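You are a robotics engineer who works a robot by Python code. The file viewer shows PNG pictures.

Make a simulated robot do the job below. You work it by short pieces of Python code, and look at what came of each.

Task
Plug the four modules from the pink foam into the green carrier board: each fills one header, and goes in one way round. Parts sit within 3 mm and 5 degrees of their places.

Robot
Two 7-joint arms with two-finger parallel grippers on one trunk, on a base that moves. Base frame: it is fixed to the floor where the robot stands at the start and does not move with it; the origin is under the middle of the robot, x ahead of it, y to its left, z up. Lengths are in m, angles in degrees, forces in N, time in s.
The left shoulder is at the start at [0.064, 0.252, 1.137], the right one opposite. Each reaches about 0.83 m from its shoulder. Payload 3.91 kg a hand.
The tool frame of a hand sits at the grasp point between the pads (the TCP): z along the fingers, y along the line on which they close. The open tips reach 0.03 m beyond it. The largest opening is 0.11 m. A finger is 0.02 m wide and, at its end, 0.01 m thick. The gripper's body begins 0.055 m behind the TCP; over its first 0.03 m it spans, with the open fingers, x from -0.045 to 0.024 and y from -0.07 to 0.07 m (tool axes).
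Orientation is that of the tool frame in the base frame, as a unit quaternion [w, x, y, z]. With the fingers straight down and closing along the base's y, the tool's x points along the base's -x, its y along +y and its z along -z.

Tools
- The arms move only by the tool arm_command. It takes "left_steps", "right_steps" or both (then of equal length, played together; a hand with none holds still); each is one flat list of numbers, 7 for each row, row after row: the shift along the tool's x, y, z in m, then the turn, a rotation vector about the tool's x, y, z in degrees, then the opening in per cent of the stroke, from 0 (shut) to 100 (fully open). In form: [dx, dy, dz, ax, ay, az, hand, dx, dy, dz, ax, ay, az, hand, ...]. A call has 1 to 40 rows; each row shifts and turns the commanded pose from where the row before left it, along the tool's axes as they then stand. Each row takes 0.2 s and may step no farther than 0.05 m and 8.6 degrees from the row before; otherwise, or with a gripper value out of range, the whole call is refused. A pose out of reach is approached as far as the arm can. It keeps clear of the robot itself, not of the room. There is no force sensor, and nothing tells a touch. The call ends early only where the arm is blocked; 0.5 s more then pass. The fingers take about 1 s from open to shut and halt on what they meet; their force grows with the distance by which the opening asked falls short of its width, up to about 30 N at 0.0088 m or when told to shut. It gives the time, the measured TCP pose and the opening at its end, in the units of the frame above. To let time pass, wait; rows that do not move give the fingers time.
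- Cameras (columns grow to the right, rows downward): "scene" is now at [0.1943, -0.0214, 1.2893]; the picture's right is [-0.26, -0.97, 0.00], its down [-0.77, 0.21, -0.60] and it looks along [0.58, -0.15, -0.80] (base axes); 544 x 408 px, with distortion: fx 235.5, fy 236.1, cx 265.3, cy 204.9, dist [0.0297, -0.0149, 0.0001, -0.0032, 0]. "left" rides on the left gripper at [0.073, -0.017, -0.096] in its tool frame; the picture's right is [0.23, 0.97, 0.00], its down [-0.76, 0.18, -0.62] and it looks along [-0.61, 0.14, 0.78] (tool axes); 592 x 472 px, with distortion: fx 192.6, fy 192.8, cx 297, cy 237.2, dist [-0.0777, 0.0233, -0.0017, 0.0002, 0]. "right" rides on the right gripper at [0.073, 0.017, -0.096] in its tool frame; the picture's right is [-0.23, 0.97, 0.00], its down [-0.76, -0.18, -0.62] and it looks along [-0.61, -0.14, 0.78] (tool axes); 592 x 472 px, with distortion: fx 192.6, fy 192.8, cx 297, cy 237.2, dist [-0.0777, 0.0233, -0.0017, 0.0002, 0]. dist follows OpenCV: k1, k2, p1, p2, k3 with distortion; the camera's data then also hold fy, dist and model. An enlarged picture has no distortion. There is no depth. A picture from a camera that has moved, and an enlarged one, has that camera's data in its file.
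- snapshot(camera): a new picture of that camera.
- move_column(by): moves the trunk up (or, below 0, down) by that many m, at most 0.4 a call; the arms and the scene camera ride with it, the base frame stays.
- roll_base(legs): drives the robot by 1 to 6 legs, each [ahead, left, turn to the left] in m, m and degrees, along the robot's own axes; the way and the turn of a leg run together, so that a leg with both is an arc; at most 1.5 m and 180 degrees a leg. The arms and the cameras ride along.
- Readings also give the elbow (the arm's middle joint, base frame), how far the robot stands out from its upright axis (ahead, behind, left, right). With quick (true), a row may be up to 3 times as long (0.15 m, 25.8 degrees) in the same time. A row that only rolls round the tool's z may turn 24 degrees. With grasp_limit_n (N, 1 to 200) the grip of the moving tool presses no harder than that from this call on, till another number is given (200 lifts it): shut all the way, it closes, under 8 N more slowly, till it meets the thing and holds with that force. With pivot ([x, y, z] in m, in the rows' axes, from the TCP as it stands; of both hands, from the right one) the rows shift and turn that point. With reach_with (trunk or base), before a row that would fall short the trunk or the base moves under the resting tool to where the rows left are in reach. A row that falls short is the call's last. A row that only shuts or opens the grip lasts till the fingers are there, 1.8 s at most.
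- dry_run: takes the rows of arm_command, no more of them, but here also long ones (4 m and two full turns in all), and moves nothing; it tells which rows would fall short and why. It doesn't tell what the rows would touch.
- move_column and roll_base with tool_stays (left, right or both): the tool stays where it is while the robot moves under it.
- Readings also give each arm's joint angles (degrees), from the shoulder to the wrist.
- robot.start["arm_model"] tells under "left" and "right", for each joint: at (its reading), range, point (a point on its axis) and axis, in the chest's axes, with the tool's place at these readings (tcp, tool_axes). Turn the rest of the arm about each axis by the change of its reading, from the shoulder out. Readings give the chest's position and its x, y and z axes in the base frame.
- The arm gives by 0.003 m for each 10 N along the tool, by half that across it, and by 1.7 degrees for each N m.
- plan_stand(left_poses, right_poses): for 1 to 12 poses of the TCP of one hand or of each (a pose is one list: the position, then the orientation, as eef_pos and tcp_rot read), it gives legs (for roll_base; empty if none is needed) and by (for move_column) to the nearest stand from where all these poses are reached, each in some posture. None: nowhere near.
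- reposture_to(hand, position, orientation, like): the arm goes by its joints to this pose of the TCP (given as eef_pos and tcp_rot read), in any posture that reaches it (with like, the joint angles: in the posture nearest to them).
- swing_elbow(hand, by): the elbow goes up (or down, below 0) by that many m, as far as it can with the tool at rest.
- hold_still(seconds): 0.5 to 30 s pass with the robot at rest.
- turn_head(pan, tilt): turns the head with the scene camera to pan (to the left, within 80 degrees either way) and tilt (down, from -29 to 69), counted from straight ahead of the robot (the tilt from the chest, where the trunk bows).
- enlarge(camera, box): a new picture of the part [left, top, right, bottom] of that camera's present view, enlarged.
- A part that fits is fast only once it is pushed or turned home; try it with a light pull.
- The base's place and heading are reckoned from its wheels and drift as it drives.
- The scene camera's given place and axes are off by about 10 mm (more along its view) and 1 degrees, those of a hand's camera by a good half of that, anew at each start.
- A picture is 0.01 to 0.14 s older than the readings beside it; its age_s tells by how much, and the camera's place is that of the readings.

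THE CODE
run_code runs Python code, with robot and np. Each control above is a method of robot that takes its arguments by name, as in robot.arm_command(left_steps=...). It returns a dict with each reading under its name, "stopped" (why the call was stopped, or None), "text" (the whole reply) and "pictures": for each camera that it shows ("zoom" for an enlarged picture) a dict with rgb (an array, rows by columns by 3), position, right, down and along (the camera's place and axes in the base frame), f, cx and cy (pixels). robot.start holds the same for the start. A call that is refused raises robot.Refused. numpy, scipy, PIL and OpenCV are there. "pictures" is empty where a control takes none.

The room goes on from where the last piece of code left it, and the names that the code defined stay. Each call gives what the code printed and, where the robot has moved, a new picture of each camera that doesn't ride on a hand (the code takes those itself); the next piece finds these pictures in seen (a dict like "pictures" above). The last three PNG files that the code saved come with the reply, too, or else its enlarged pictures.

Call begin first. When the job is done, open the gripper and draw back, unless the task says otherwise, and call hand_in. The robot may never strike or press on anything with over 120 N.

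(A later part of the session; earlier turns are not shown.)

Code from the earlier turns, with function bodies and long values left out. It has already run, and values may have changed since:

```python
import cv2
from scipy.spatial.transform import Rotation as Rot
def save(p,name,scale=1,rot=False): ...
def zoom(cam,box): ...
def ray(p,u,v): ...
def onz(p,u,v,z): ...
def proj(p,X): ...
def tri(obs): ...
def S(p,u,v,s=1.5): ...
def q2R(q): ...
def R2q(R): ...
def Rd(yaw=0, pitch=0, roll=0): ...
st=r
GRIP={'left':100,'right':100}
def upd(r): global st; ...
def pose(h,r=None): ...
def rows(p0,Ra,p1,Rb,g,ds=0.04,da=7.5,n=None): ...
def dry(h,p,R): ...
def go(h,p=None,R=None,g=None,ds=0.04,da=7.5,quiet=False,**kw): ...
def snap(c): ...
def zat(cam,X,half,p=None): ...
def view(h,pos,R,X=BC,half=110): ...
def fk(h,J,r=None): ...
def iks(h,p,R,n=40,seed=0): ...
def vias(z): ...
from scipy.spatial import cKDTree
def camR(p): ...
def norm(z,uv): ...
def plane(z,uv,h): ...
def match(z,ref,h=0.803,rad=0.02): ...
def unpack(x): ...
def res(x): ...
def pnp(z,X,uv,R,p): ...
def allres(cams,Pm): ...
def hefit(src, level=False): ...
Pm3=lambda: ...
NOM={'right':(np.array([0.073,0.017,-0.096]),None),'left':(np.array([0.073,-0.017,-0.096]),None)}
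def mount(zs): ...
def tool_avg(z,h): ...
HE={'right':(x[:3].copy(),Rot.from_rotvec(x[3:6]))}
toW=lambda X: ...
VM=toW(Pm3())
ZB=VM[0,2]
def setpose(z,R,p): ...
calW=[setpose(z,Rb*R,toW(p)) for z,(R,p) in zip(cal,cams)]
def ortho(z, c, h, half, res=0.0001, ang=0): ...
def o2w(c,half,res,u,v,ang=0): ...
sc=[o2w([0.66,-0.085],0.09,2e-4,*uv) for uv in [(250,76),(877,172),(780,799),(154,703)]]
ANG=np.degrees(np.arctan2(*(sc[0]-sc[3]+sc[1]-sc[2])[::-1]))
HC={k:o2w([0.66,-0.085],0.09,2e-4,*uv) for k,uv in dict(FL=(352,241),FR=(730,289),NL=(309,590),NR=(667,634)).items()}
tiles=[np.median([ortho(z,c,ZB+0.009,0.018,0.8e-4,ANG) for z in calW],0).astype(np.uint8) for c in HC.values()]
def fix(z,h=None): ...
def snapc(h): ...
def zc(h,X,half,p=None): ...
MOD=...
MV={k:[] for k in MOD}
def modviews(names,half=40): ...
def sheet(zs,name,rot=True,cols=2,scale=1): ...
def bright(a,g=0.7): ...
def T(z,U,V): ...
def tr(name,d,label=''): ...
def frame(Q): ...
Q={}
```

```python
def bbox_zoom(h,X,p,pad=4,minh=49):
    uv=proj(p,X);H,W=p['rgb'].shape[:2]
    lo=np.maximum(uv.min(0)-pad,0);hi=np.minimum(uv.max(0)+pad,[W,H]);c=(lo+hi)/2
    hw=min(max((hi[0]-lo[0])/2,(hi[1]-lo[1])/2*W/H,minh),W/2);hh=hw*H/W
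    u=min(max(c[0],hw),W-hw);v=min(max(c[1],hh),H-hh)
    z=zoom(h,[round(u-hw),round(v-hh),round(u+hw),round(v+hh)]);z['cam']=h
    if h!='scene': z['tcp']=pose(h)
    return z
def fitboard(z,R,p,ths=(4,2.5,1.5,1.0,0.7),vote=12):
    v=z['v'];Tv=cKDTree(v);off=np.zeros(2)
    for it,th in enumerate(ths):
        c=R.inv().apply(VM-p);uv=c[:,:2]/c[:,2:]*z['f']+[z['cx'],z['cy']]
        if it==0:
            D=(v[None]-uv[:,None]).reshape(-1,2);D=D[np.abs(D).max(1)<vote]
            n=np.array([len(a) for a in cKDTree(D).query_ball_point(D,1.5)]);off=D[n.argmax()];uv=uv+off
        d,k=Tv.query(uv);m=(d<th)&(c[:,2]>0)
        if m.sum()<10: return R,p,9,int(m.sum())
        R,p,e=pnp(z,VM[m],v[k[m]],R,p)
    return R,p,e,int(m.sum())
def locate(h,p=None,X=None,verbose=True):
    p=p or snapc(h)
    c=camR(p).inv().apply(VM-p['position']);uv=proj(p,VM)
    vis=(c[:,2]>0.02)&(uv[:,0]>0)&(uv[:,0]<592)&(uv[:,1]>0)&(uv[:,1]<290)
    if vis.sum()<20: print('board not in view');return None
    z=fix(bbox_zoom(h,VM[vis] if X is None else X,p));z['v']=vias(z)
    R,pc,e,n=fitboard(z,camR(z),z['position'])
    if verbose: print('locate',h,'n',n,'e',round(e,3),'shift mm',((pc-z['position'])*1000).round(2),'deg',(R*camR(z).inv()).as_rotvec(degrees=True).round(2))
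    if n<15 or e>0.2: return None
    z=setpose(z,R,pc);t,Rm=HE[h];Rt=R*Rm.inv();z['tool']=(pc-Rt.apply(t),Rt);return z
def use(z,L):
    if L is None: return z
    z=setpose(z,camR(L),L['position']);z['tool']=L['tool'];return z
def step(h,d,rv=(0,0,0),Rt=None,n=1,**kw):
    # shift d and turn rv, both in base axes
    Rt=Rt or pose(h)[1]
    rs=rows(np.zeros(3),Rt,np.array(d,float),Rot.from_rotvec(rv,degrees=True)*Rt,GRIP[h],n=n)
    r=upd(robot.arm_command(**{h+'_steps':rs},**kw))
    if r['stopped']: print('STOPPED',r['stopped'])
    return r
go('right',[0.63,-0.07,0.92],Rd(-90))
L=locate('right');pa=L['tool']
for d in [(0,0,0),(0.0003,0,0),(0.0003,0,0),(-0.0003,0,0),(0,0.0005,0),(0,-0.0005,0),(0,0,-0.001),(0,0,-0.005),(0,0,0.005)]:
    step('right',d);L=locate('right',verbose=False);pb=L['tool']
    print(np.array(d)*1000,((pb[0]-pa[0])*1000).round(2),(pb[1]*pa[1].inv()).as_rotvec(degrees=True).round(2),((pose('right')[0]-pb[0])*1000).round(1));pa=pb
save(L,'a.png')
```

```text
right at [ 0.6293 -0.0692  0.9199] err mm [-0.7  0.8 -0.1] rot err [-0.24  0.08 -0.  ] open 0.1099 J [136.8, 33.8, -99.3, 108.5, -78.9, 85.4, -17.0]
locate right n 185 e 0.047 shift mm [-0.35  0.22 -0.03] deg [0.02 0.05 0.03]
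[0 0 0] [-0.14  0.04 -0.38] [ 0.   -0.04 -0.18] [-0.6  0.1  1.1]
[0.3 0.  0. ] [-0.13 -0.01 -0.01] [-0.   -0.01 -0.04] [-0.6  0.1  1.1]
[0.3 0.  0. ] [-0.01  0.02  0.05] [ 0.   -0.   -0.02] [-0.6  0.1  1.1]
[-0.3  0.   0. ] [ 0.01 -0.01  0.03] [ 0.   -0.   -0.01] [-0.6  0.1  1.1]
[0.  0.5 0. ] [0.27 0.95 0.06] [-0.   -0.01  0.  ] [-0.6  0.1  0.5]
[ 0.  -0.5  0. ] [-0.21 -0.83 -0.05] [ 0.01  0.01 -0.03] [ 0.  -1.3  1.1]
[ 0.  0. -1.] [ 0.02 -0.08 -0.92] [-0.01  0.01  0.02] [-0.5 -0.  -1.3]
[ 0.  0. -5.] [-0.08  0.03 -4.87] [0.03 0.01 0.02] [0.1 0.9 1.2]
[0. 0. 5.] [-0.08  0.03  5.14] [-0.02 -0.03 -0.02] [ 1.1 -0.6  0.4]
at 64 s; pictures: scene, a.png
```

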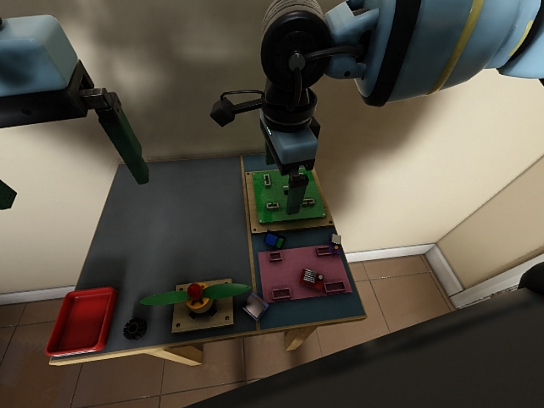

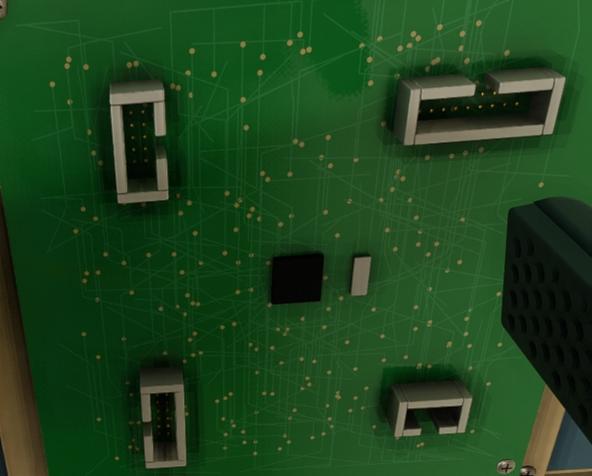

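```python
MOD={'relay':np.array([0.567,-0.038,0.811]),'purple':np.array([0.529,-0.148,0.812]),'red':np.array([0.478,-0.080,0.813]),'blue':np.array([0.462,0.022,0.809])}
def cube(c,a=0.026,h=0.012): return np.array([c+[i*a,j*a,k*h] for i in(-1,1) for j in(-1,1) for k in(-1,1)])
def modviews(names,a=0.024):
    upd(robot.hold_still(seconds=1.0))
    p=snapc('right');L=locate('right',p)
    for k in names: MV[k].append(use(fix(bbox_zoom('right',cube(MOD[k],a),p,0)),L))
    return p
go('right',[0.60,-0.075,0.90],Rd(-90));modviews(['relay','purple'])
go('right',[0.60,-0.075,0.90],Rd(-170));modviews(['relay','purple'])
go('right',[0.60,-0.075,0.90],Rd(-90));go('right',[0.59,-0.06,0.90],Rd(0));modviews(['relay','purple'])
go('right',[0.58,-0.06,0.90],Rd(45));modviews(['relay','purple'])
sheet([bright(z,0.55) for z in MV['relay'][-4:]],'a.png');sheet([bright(z) for z in MV['purple'][-4:]],'b.png')
```

```text
right at [ 0.5995 -0.0744  0.9003] err mm [-0.5  0.6  0.3] rot err [ 0.24 -0.24  0.32] open 0.1099 J [137.1, 36.7, -101.3, 116.4, -80.6, 82.4, -12.4]
locate right n 157 e 0.053 shift mm [-0.26 -0.4   0.08] deg [-0.04 -0.04 -0.06]
right at [ 0.5995 -0.0771  0.8994] err mm [-0.5 -2.1 -0.6] rot err [ 0.12 -0.1  -0.24] open 0.1099 J [139.1, 36.2, -104.9, 116.2, -79.9, 79.7, 67.6]
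locate right n 152 e 0.055 shift mm [-0.05  0.87  0.78] deg [ 0.04 -0.15  0.03]
right at [ 0.6002 -0.0727  0.9003] err mm [0.2 2.3 0.3] rot err [-0.16 -0.   -0.  ] open 0.1099 J [137.9, 36.1, -101.4, 116.0, -80.0, 82.8, -12.0]
right at [ 0.5903 -0.0612  0.9   ] err mm [ 0.3 -1.2  0. ] rot err [-0.23  0.    0.  ] open 0.1099 J [132.8, 35.0, -96.1, 117.0, -82.6, 86.3, -98.9]
locate right n 185 e 0.048 shift mm [-0.55 -0.45 -0.05] deg [ 0.    0.06 -0.02]
right at [ 0.5793 -0.06    0.9014] err mm [-0.7  0.   1.4] rot err [-0.06 -0.15 -0.08] open 0.1099 J [130.4, 35.3, -94.1, 119.2, -84.0, 87.3, -141.7]
locate right n 152 e 0.045 shift mm [0.75 0.69 0.11] deg [-0.18  0.01 -0.01]
at 79 s; pictures: scene, a.png, b.png
```

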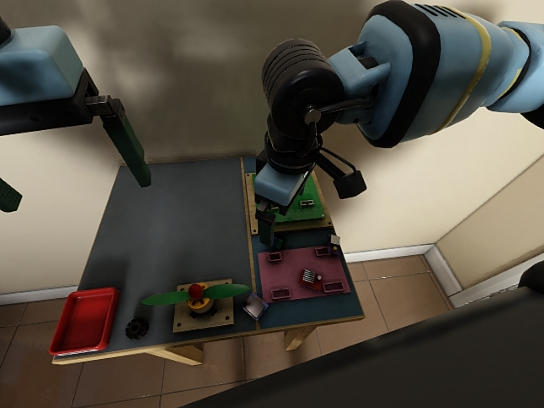

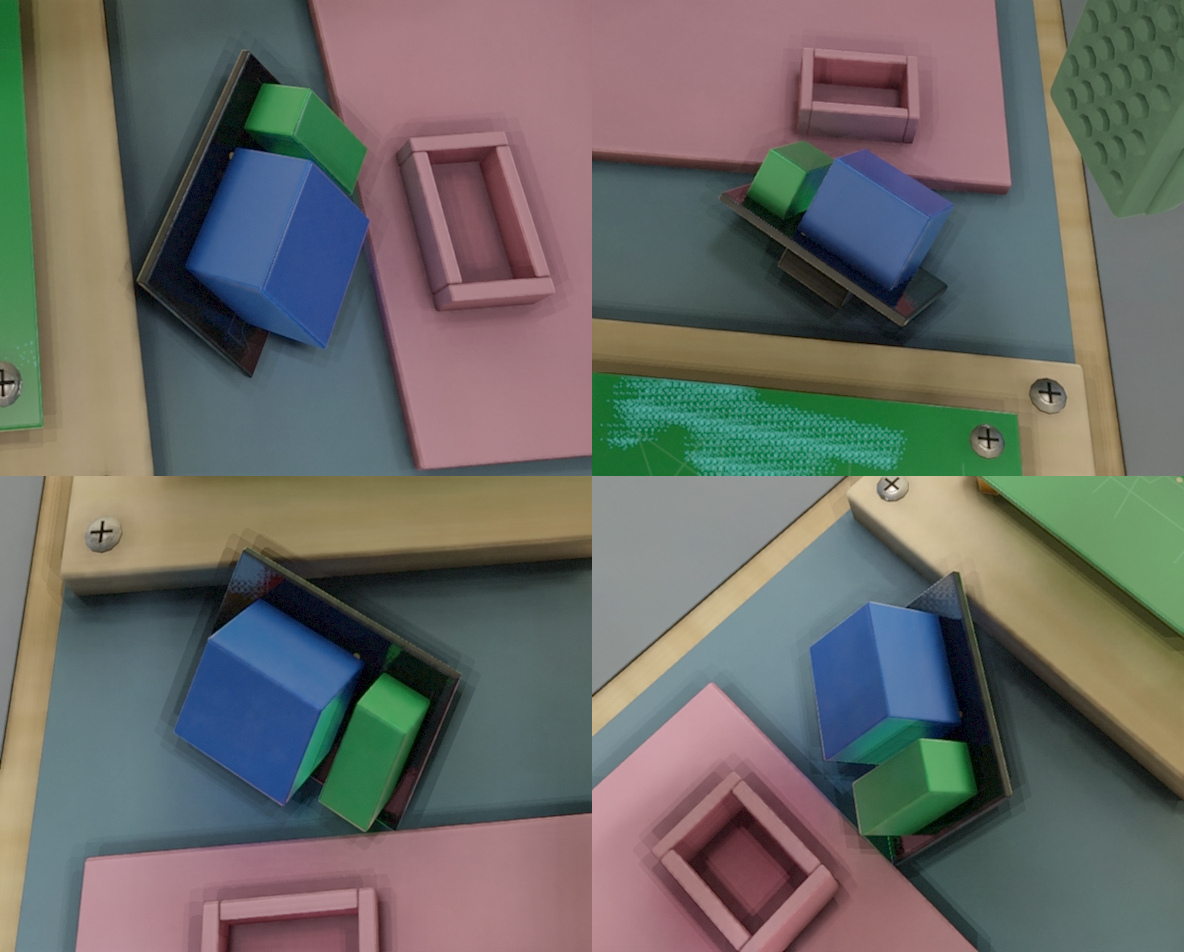

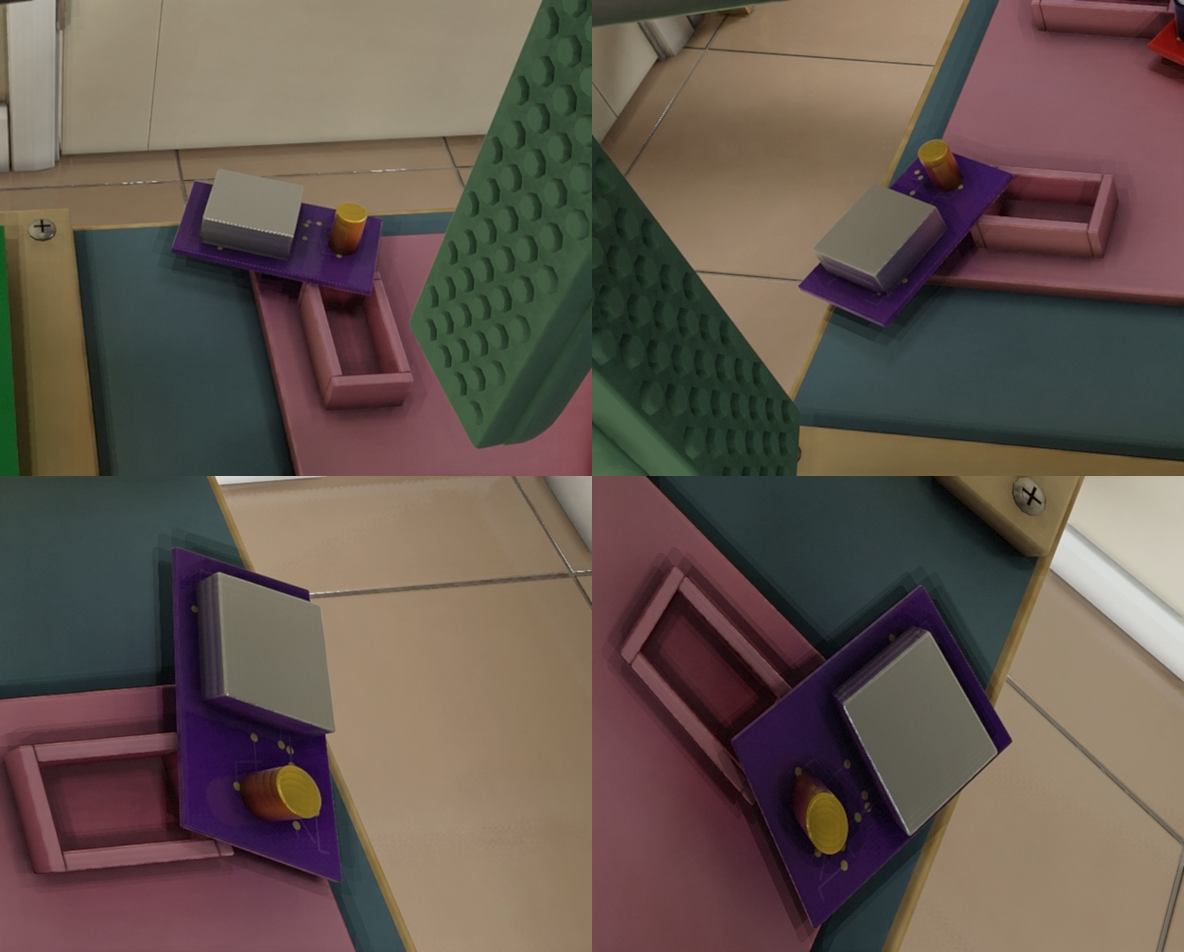

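```python
Q['relay']=[tr('relay',{3:(249,376),4:(946,286)},'NL'),tr('relay',{5:(395,829),6:(896,863)},'NR'),tr('relay',{3:(249,51),4:(724,194),5:(459,679),6:(1006,796)},'FR'),tr('relay',{3:(145,287),4:(905,321),5:(245,551),6:(954,572)},'FL')];frame(Q['relay'])
Q['relaytop']=[tr('relay',{3:(324,347),4:(952,203),5:(175,732),6:(811,649)}),tr('relay',{3:(368,219),4:(863,151),5:(284,804),6:(825,761)}),tr('relay',{3:(311,162),4:(835,159),5:(321,712),6:(886,716)}),tr('relay',{3:(263,287),4:(929,217),5:(208,638),6:(870,603)})];frame(Q['relaytop'])
tr('relay',{3:(421,467),4:(1010,186),5:(86,858),6:(712,684)},'foam corner')
tr('relay',{3:(397,150),4:(799,108),5:(374,889),6:(837,880)},'pocket')
tr('relay',{4:(1083,366),5:(62,575),6:(849,492)},'wood corner')
tr('relay',{5:(72,595),6:(853,512)},'wood foot')
Q['purple']=[tr('purple',{3:(371,294),4:(1013,172),5:(180,827),6:(733,739)}),tr('purple',{3:(173,249),4:(884,322),5:(173,547),6:(922,585)}),tr('purple',{3:(193,182),4:(800,286),6:(1011,741)}),tr('purple',{3:(382,218),5:(341,881),6:(818,928)})];frame(Q['purple'])
Q['purpletop']=[tr('purple',{3:(295,231),4:(939,206),5:(211,697),6:(841,704)}),tr('purple',{3:(202,218),4:(875,276),5:(217,573),6:(926,632)}),tr('purple',{3:(217,170),4:(815,250),5:(319,607),6:(997,752)}),tr('purple',{3:(302,184),4:(877,186),5:(333,731),6:(908,834)})];frame(Q['purpletop'])
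tr('purple',{3:(412,373),4:(1116,176),5:(34,868),6:(622,655)},'pocket')
```

```text
relay NL [ 0.5738 -0.0214  0.8003] [0.12 0.12]
relay NR [ 0.5485 -0.0493  0.7992] [0.08 0.08]
relay FR [ 0.5623 -0.0619  0.817 ] [0.05 0.26 0.17 0.08]
relay FL [ 0.5876 -0.0338  0.8165] [0.38 0.11 0.3  0.14]
 c [ 0.5681 -0.0416  0.8083] a [-25.3 -28.   -0.3] 37.8 b [ 13.8 -12.5  16.9] 25.2 n [-0.503  0.447  0.74 ] tilt 42.3 yaw a -132.1 yaw b -42.1
relay  [ 0.5651 -0.0214  0.8146] [0.25 0.24 0.04 0.15]
relay  [ 0.5527 -0.0352  0.8142] [0.09 0.15 0.11 0.26]
relay  [ 0.5608 -0.0424  0.8244] [0.15 0.25 0.05 0.32]
relay  [ 0.5734 -0.0287  0.825 ] [0.13 0.05 0.28 0.24]
 c [ 0.563  -0.0319  0.8195] a [-12.5 -13.7  -0.6] 18.6 b [ 8.2 -7.3 10.3] 15.1 n [-0.521  0.444  0.729] tilt 43.2 yaw a -132.3 yaw b -41.6
relay foam corner [ 0.5543 -0.0057  0.8021] [0.1  0.09 0.19 0.22]
relay pocket [ 0.541  -0.0453  0.8093] [1.81 1.6  0.1  0.73]
relay wood corner [ 0.5935 -0.0043  0.8084] [0.46 0.15 0.34]
relay wood foot [ 0.5933 -0.0038  0.8   ] [0.33 0.33]
purple  [ 0.5167 -0.1278  0.8139] [0.28 0.43 0.4  0.45]
purple  [ 0.5512 -0.1477  0.8132] [0.13 0.2  0.22 0.17]
purple  [ 0.5405 -0.1667  0.8107] [0.3  0.2  0.16]
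purple  [ 0.5059 -0.1472  0.8119] [0.17 0.26 0.31]
 c [ 0.5286 -0.1473  0.8124] a [ 34.5 -19.7  -0.9] 39.8 b [-10.8 -19.2  -2.2] 22.1 n [-0.03  -0.099  0.995] tilt 6.0 yaw a -29.7 yaw b -119.3
purple  [ 0.5298 -0.139   0.821 ] [1.26 0.38 1.63 0.51]
purple  [ 0.5452 -0.1487  0.8196] [0.32 0.04 0.09 0.28]
purple  [ 0.5374 -0.1623  0.818 ] [0.31 0.38 0.12 0.21]
purple  [ 0.5222 -0.1534  0.8186] [0.64 0.54 0.13 0.2 ]
 c [ 0.5336 -0.1508  0.8193] a [15.3 -9.2 -1. ] 17.9 b [ -7.7 -14.   -2. ] 16.1 n [-0.014 -0.132  0.991] tilt 7.6 yaw a -31.1 yaw b -118.7
purple pocket [ 0.5165 -0.1075  0.8124] [1.53 0.44 2.04 0.98]
at 79 s; pictures: none, as the robot has not moved
```

```python
def Rax(zdir,xhint):
    z=np.array(zdir,float);z/=np.linalg.norm(z);x=np.array(xhint,float);x-=z*(x@z);x/=np.linalg.norm(x)
    return Rot.from_matrix(np.stack([x,np.cross(z,x),z],1))
def Robs(down,yaw=-90): 
    c,s_=np.cos(np.radians(down)),np.sin(np.radians(down))
    return Rax([c*np.cos(np.radians(yaw)),c*np.sin(np.radians(yaw)),-s_],[0,0,-1])
go('right',[0.58,-0.17,0.97],Rd(0))
PO=np.array([0.69,0.07,0.92]);RO=Robs(25,ANG-90)
print('cam',PO+RO.apply(NOM['left'][0]))
print(st['left_joint angles'])
sol=iks('left',PO,RO,16)
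print(dry('left',PO+[0,0.05,0.08],RO))
```

```text
right at [ 0.5821 -0.1694  0.9688] err mm [ 2.1  0.6 -1.2] rot err [0.23 0.   0.11] open 0.1099 J [137.3, 53.6, -90.2, 121.2, -76.0, 95.4, -111.9]
cam [0.69112577 0.18907111 0.89441088]
[126.5, 28.4, -62.8, 112.2, 105.8, -115.1, 88.4]
[111.  34. -85.  90. -42.  48. 113.] margin 54.0 elbow [0.52 0.48 1.01]
[-53. 147.  72.  90. -17.  41.  95.] margin 0.0 elbow [0.52 0.47 1.08]
[ 145.   22. -138.   90. -153.  -43. -116.] margin 9.0 elbow [0.53 0.42 1.17]
[ 87.  24. -46.  90. 105. -70. -52.] margin 45.0 elbow [0.5  0.43 0.9 ]
every row is in reach
at 80 s; pictures: scene
```

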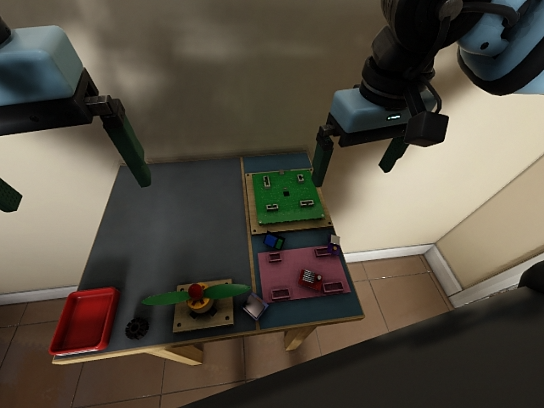

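```python
go('left',PO+[0,0.05,0.08],RO)
print(st['left_elbow'],dry('left',PO,RO))
p=snap('left');save(p,'a.png',1.3)
```

```text
left at [0.6902 0.1197 0.9994] err mm [ 0.2 -0.3 -0.6] rot err [-0.05 -0.22 -0.05] open 0.1099 J [96.9, 32.3, -46.6, 92.3, 115.8, -73.1, -47.6]
[0.504, 0.4695, 0.9457] every row is in reach
at 84 s; pictures: scene, a.png
```

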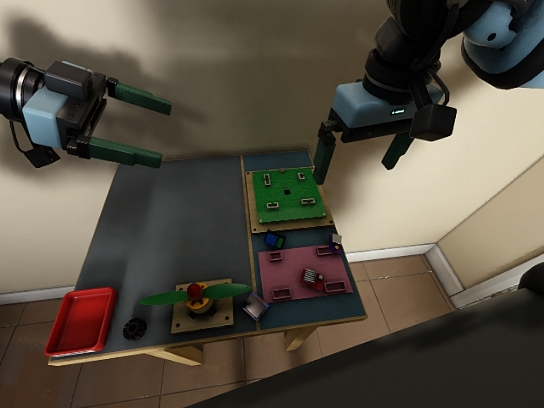

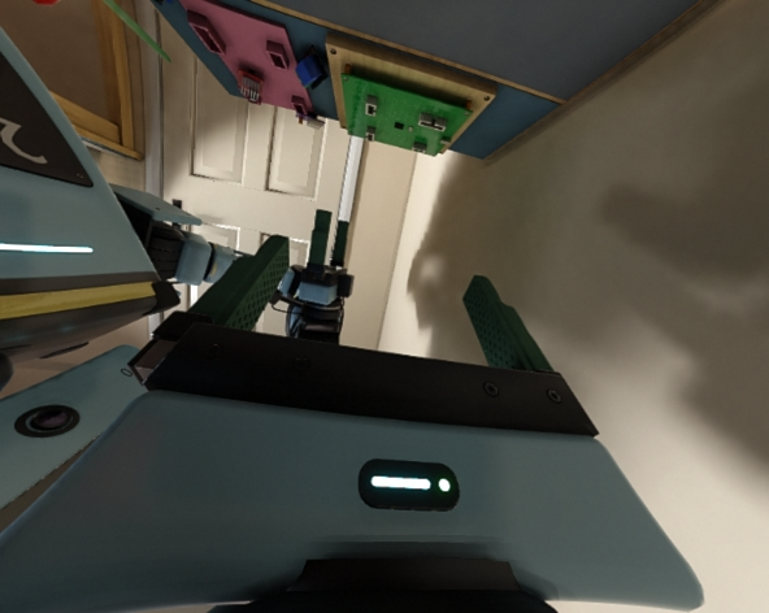

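```python
NOM['left']=(NOM['left'][0],p['tcp'][1].inv()*camR(p))
HE['left']=NOM['left']
def leftcal():
    upd(robot.hold_still(seconds=1.0))
    p=snapc('left');z=fix(bbox_zoom('left',VM,p,8));z['v']=vias(z)
    R,pc,e,n=fitboard(z,camR(z),z['position'],ths=(4,3,2.5,2,1.5,1.2,1,0.7),vote=70)
    print(len(z['v']),n,e,((pc-z['position'])*1000).round(1),(R*camR(z).inv()).as_rotvec(degrees=True).round(2))
    tp,tR=z['tool'];print('HE',tR.inv().apply(pc-tp).round(4))
    if n>40 and e<0.15: HE['left']=(tR.inv().apply(pc-tp),tR.inv()*R)
    return setpose(z,R,pc)
za=leftcal();save(za,'a.png',1.5,rot=True)
r=upd(robot.swing_elbow(hand='left',by=0.06));print(st['left_elbow'],st['left_joint angles'])
go('left',PO,RO);print(st['left_elbow'])
zb=leftcal();save(zb,'b.png',1.5,rot=True)
```

```text
174 160 0.053090719772213114 [2.4 8.3 0.8] [ 0.23 -0.59  0.19]
HE [ 0.0759 -0.0159 -0.1041]
[0.503, 0.4987, 1.0071] [109.4, 39.1, -66.8, 92.4, 130.5, -61.9, -55.2]
left at [0.6904 0.0711 0.9195] err mm [ 0.4  1.1 -0.5] rot err [ 0.42 -0.28  0.06] open 0.1099 J [103.2, 33.0, -71.1, 90.2, 125.2, -55.1, -59.2]
[0.5117, 0.467, 0.9663]
73 65 0.08490951840695052 [ 0.2 -0.8 -0.9] [-0.07  0.01 -0.06]
HE [ 0.0764 -0.0156 -0.103 ]
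at 88 s; pictures: scene, a.png, b.png
```

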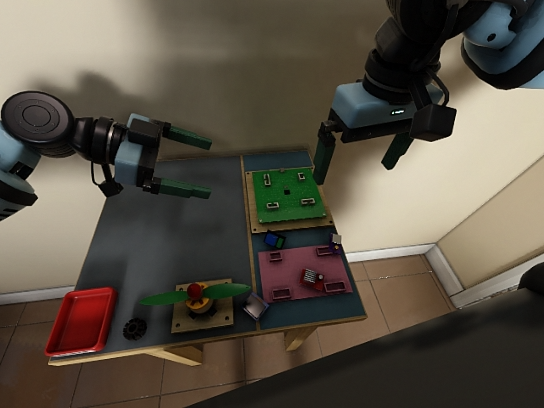

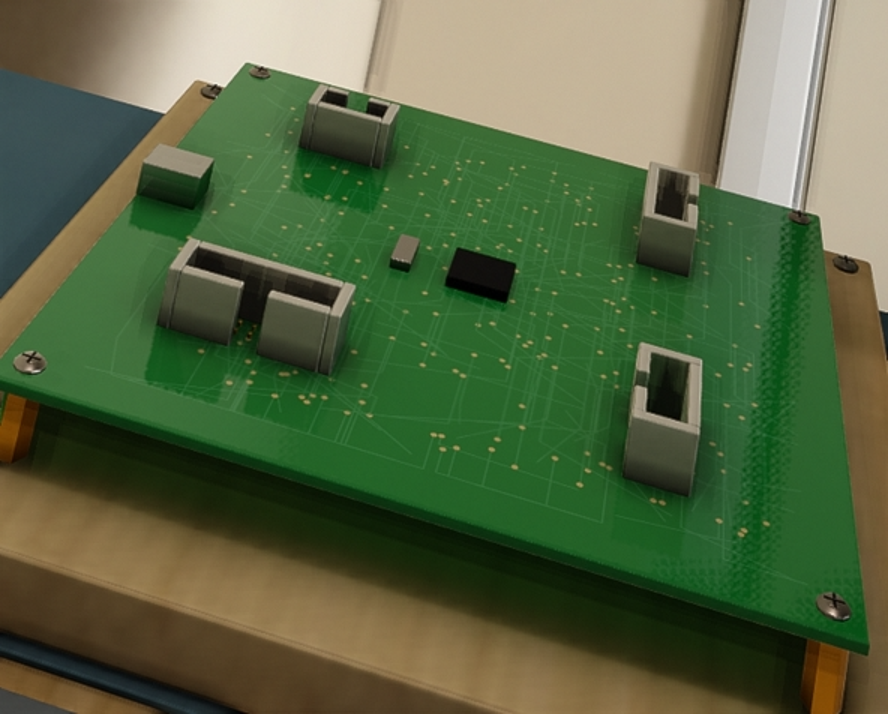

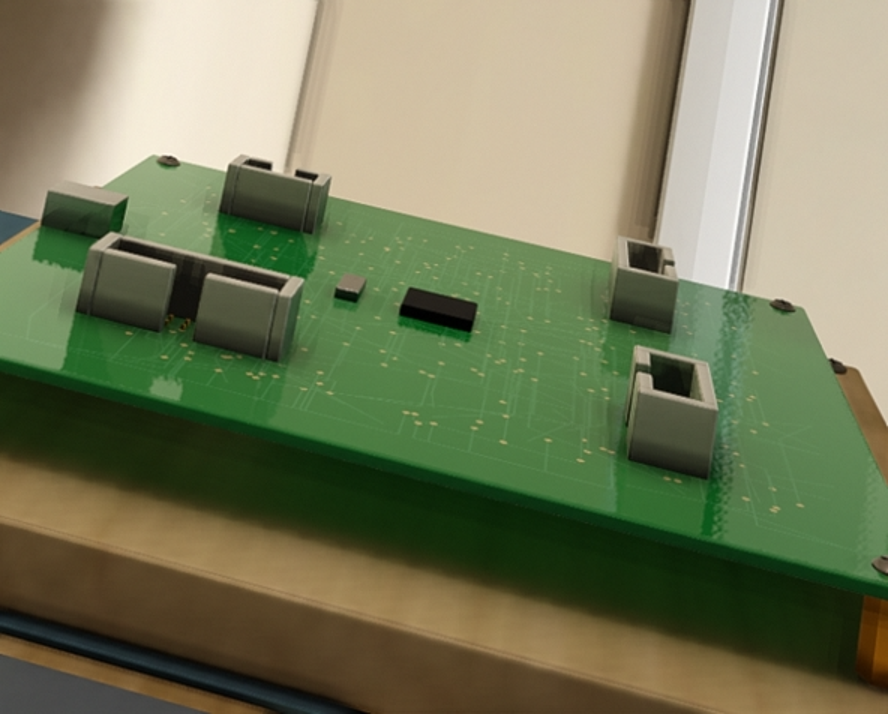

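```python
LL=locate('left');pl=snapc('left')
sv={k:use(fix(bbox_zoom('left',cube(MOD[k],0.02),pl,0)),LL) for k in MOD}
sheet([bright(z,0.6) for z in sv.values()],'a.png')
def drawpts(z,X,col=(255,0,0),a=None):
    a=bright(z).copy() if a is None else a
    for u,v in proj(z,X): cv2.circle(a,(int(round(u*16)),int(round(v*16))),24,col,1,cv2.LINE_AA,4)
    return a
go('right',[0.66,-0.07,0.90],Rd(ANG),g=35);upd(robot.hold_still(seconds=1))
fz=[]
def fingers(w): return np.array([[i*0.01,j*w/2,k] for i in(-1,1) for j in(-1,1) for k in(0.03,0.0)])
for yaw in (ANG,ANG-90):
    go('right',[0.66,-0.07,0.90],Rd(yaw));upd(robot.hold_still(seconds=1))
    L=locate('right');LL=locate('left');tp,tR=L['tool'];F=tp+tR.apply(fingers(st['right_opening']))
    z=use(fix(bbox_zoom('left',F,snapc('left'),5)),LL);z['rt']=L['tool'];fz.append(z);z['im']=drawpts(z,F)
z=use(fix(bbox_zoom('right',F,snapc('right'),15)),L)
sheet([fz[0]['im'],fz[1]['im'],drawpts(z,F)],'b.png');print(st['right_opening'])
```

```text
locate left n 72 e 0.082 shift mm [-0.   -0.04  0.01] deg [ 0. -0. -0.]
right at [ 0.6576 -0.0688  0.8989] err mm [-2.4  1.2 -1.1] rot err [-0.12 -0.11 -0.08] open 0.0382 J [130.9, 32.7, -94.7, 102.9, -83.4, 88.4, -101.4]
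right at [ 0.6599 -0.0717  0.9013] err mm [-0.1 -1.7  1.3] rot err [ 0.13  0.22 -0.08] open 0.0382 J [130.8, 32.7, -94.4, 102.2, -83.0, 88.6, -102.2]
locate right n 160 e 0.038 shift mm [ 0.05  0.58 -0.46] deg [-0.03  0.03 -0.01]
locate left n 22 e 0.052 shift mm [-0.3   0.04 -0.04] deg [-0.    0.    0.01]
right at [ 0.6629 -0.0706  0.8997] err mm [ 2.9 -0.6 -0.3] rot err [-0.07  0.09 -0.01] open 0.0382 J [133.3, 32.0, -97.8, 101.5, -81.5, 86.4, -12.8]
locate right n 146 e 0.039 shift mm [-0.1   0.1  -0.29] deg [-0.02  0.01  0.05]
locate left n 32 e 0.062 shift mm [-0.34  0.07 -0.06] deg [-0.    0.    0.01]
0.0382
at 96 s; pictures: scene, a.png, b.png
```

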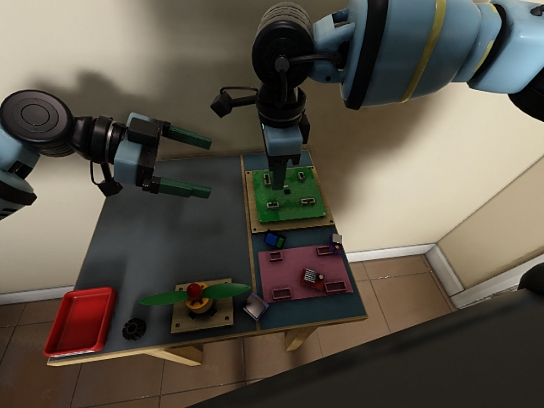

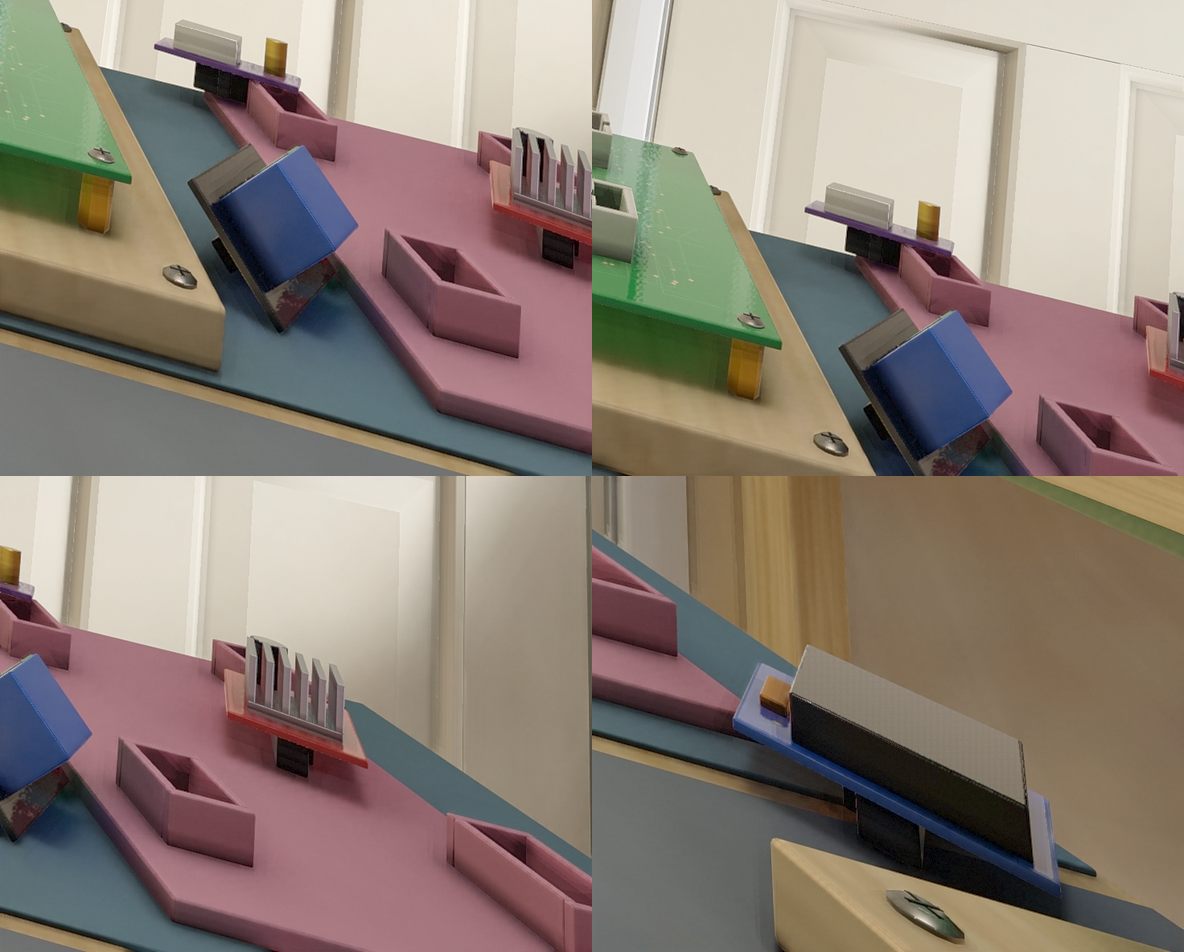

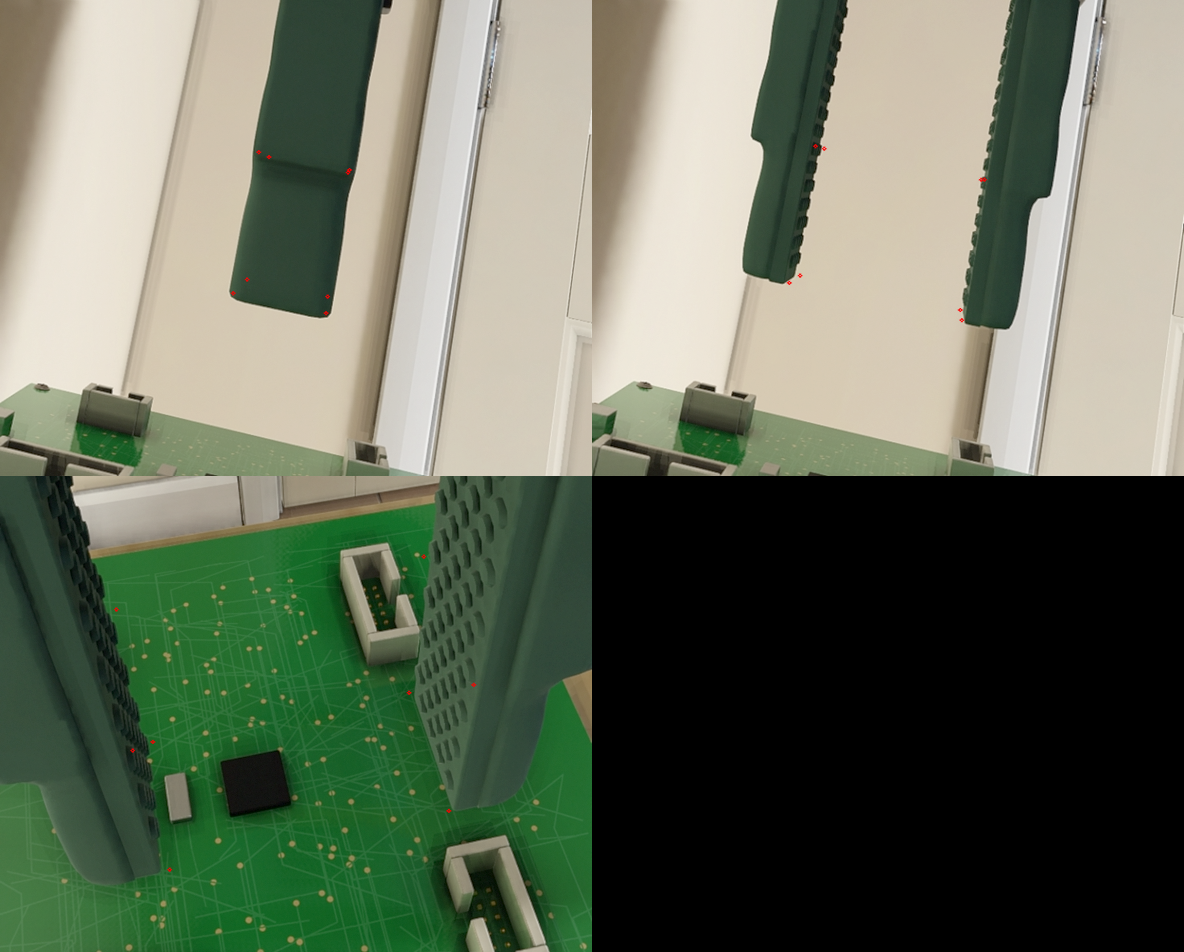

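```python
WV=[]
AREA=np.array([[x,y,0.805] for x in (0.44,0.60) for y in(-0.17,0.05)])
def wide():
    upd(robot.hold_still(seconds=1.0))
    p=snapc('right');L=locate('right',p)
    d={k:use(fix(bbox_zoom('right',cube(MOD[k],0.034,0.005),p,0)),L) for k in MOD};WV.append(d)
go('right',[0.60,-0.09,0.93],Rd(-45),g=100)
for pos,R in [([0.54,-0.12,0.91],Rd(0)),([0.53,-0.05,0.92],Rd(0)),([0.52,-0.09,0.92],Rd(-60)),([0.52,-0.08,0.92],Rd(-130)),([0.51,-0.14,0.92],Rd(-130)),([0.56,-0.05,0.93],Rd(30))]:
    t=dry('right',pos,R)
    if not t.startswith('every'): print(t);continue
    go('right',pos,R);wide()
def ortho2(z,c,h,half,res=1e-4,ang=0):
    a=ortho(dict(z,rgb=np.dstack([z['rgb'],np.full(z['rgb'].shape[:2],255,np.uint8)])),c,h,half,res,ang).astype(np.float32)
    a[a[...,3]<250]=np.nan;return a[...,:3]
def omed(zs,c,h,half,res,ang=0): return np.nan_to_num(np.nanmedian([ortho2(z,c,h,half,res,ang) for z in zs],0)).astype(np.uint8)
import warnings;warnings.filterwarnings('ignore')
sheet([bright(omed([d[k] for d in WV],MOD[k],h,0.04,1.6e-4),0.6) for k,h in zip(MOD,(0.810,0.810,0.810,0.8085))],'a.png',rot=False)
sheet([bright(d['blue'],0.6) for d in WV],'b.png',cols=3)
```

```text
right at [ 0.5983 -0.0897  0.9295] err mm [-1.7  0.3 -0.5] rot err [ 0.21 -0.09  0.33] open 0.11 J [132.6, 39.7, -92.0, 116.5, -80.7, 90.5, -58.7]
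right at [ 0.5398 -0.1202  0.9114] err mm [-0.2 -0.2  1.4] rot err [ 0.    0.23 -0.34] open 0.11 J [128.6, 48.2, -89.4, 130.6, -83.1, 91.3, -97.4]
locate right n 170 e 0.047 shift mm [-0.41 -0.73 -0.32] deg [-0.01  0.19 -0.04]
right at [ 0.5286 -0.0503  0.9173] err mm [-1.4 -0.3 -2.7] rot err [-0.23 -0.34 -0.11] open 0.11 J [128.6, 34.6, -88.1, 128.0, -82.7, 91.4, -86.5]
locate right n 171 e 0.044 shift mm [-0.25  0.23 -0.4 ] deg [-0.01 -0.06  0.01]
right at [ 0.5223 -0.0903  0.9205] err mm [ 2.3 -0.3  0.5] rot err [0.   0.   0.41] open 0.11 J [131.5, 42.9, -89.3, 132.3, -80.2, 90.6, -31.1]
locate right n 97 e 0.049 shift mm [-0.8  -0.43  0.78] deg [ 0.05  0.08 -0.06]
right at [ 0.5202 -0.0783  0.9216] err mm [0.2 1.7 1.6] rot err [ 0.06  0.15 -0.1 ] open 0.11 J [134.7, 40.6, -93.1, 131.7, -79.3, 87.6, 40.6]
locate right n 114 e 0.053 shift mm [-0.6  -0.81  0.45] deg [ 0.06 -0.01  0.01]
right at [ 0.5082 -0.1408  0.921 ] err mm [-1.8 -0.8  1. ] rot err [ 0.1   0.05 -0.1 ] open 0.11 J [134.1, 53.8, -92.4, 137.4, -79.8, 89.6, 33.3]
locate right n 5 e 9 shift mm [0. 0. 0.] deg [0. 0. 0.]
right at [ 0.5616 -0.0497  0.9287] err mm [ 1.6  0.3 -1.3] rot err [ 0.09 -0.33  0.02] open 0.11 J [126.3, 34.1, -85.4, 121.5, -83.5, 94.1, -122.4]
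locate right n 139 e 0.042 shift mm [0.21 0.3  0.19] deg [ 0.    0.04 -0.01]
at 116 s; pictures: scene, a.png, b.png
```

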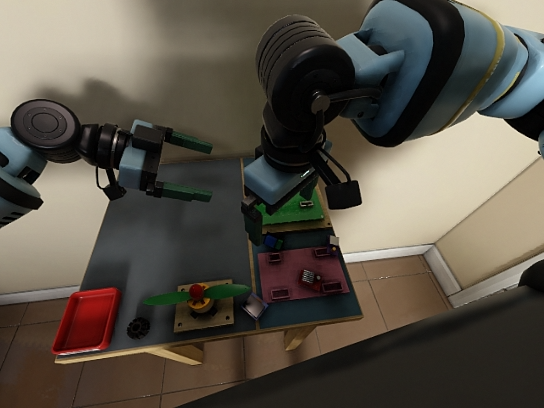

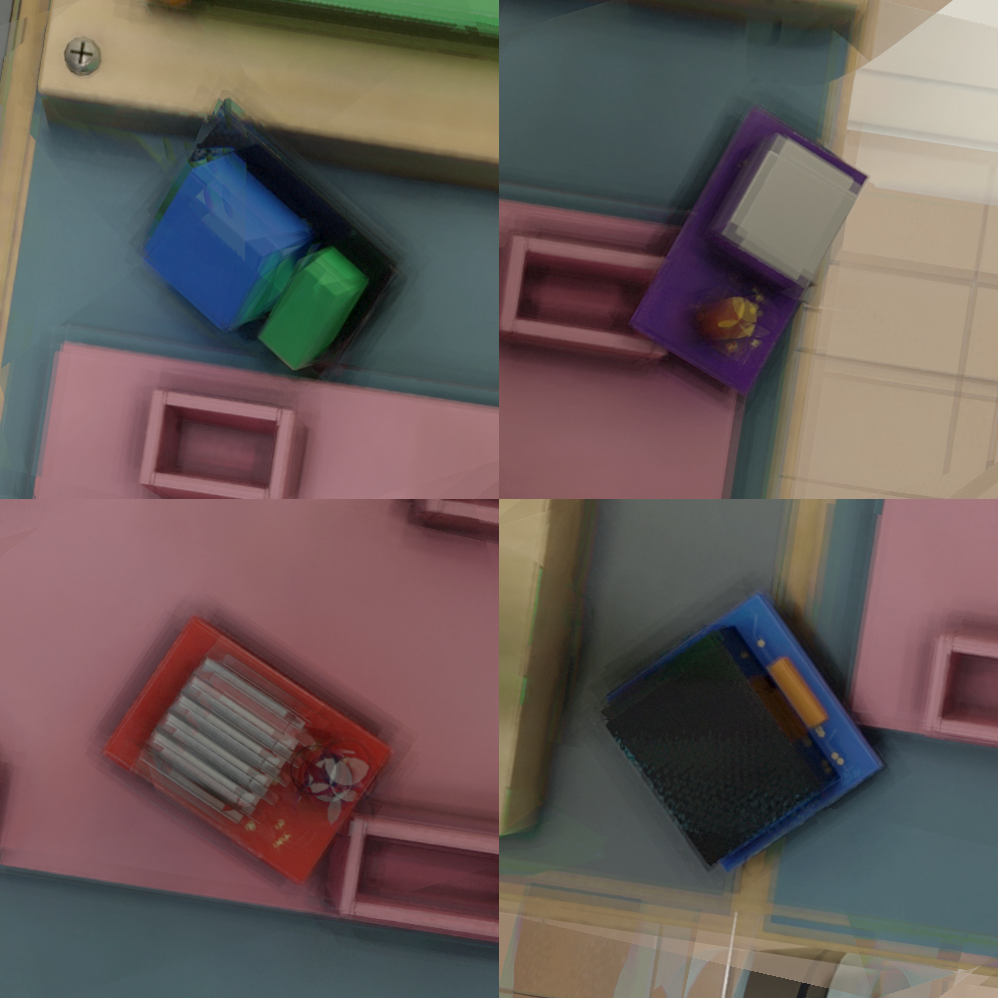

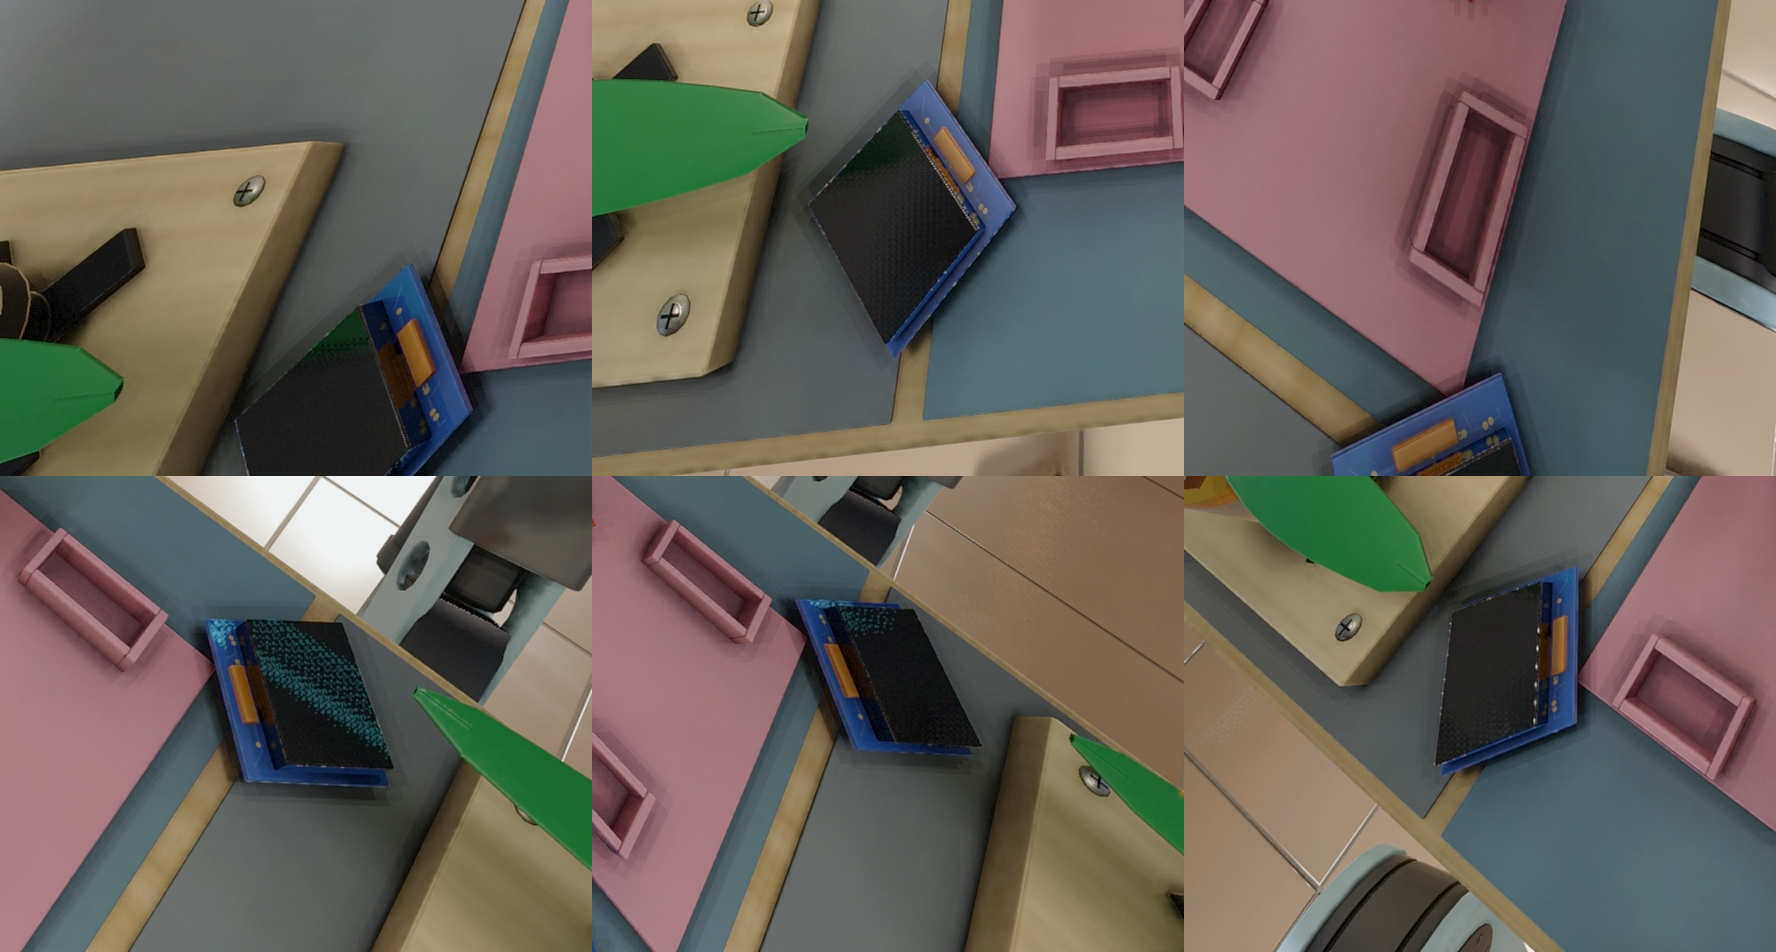

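```python
MV['b2']=[d['blue'] for d in WV]
Q['blue']=[tr('b2',{0:(412,264),1:(927,80),3:(244,781),5:(1576,567)}),tr('b2',{0:(471,412),1:(1014,208),2:(1501,373),3:(206,619),5:(1574,725)}),tr('b2',{1:(892,356),5:(1441,775)}),tr('b2',{3:(389,785),4:(971,753)})];frame(Q['blue'])
Q['bluetop']=[tr('b2',{0:(358,306),1:(899,111),3:(286,766),5:(1542,581)}),tr('b2',{1:(978,230),3:(247,620),5:(1535,724)}),tr('b2',{1:(886,345),3:(344,622),5:(1436,765)}),tr('b2',{0:(235,421),1:(809,207),3:(393,767),5:(1450,609)})];frame(Q['bluetop'])
tr('b2',{0:(120,388),1:(806,127),3:(416,692),5:(1429,581)},'prop tip')
tr('b2',{0:(78,347),1:(762,94),5:(1422,533)},'prop far edge')
tr('b2',{1:(765,158),5:(1380,590)},'prop near edge')
tr('b2',{1:(705,374),4:(1015,717)},'prop base near')
tr('b2',{0:(310,142),5:(1339,685)},'prop base far')
tr('b2',{0:(461,371),1:(989,178),2:(1463,390),3:(212,661),5:(1581,687)},'foam corner')
tr('b2',{0:(510,358),1:(1046,159),2:(1482,304),3:(123,669),5:(1617,700)},'pocket corner')
pl=snapc('left');z=fix(bbox_zoom('left',cube(np.array([0.49,0.08,0.85]),0.05,0.04),pl,0));save(z,'a.png',rot=True)
zs=zoom('scene',[130,260,290,340]);save(zs,'b.png',1.5)
```

```text
b2  [0.4867 0.0206 0.8069] [0.11 0.28 0.19 0.34]
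b2  [0.4588 0.0011 0.8076] [0.21 0.2  0.19 0.33 0.22]
b2  [0.4424 0.0254 0.8091] [0.17 0.17]
b2  [0.47   0.0449 0.8085] [0.24 0.24]
 c [0.4645 0.023  0.808 ] a [-27.7 -19.5   0.7] 33.9 b [-16.6  24.3   1.5] 29.5 n [ 0.046 -0.031  0.998] tilt 3.2 yaw a -144.9 yaw b 124.3
b2  [0.4816 0.0246 0.8141] [0.4  0.31 0.23 0.16]
b2  [0.4574 0.0073 0.8151] [0.29 0.32 0.09]
b2  [0.4448 0.0249 0.8155] [0.28 0.65 0.38]
b2  [0.4692 0.0421 0.8153] [0.21 0.56 0.05 0.79]
 c [0.4632 0.0247 0.815 ] a [-24.3 -17.2   0.6] 29.8 b [-12.5  17.6   0.8] 21.5 n [ 0.039 -0.018  0.999] tilt 2.4 yaw a -144.6 yaw b 125.4
b2 prop tip [0.4781 0.0246 0.86  ] [0.07 0.24 0.28 0.27]
b2 prop far edge [0.4846 0.0319 0.8612] [0.32 0.38 0.4 ]
b2 prop near edge [0.4749 0.0278 0.8669] [0.63 0.63]
b2 prop base near [0.4465 0.0672 0.7932] [1.67 1.67]
b2 prop base far [ 0.4852 -0.0393  0.9388] [14.45 14.45]
b2 foam corner [0.4651 0.0063 0.8037] [0.48 0.83 0.42 0.45 1.29]
b2 pocket corner [ 0.4661 -0.0037  0.7934] [5.43 0.38 4.3  9.22 2.92]
at 116 s; pictures: a.png, b.png
```

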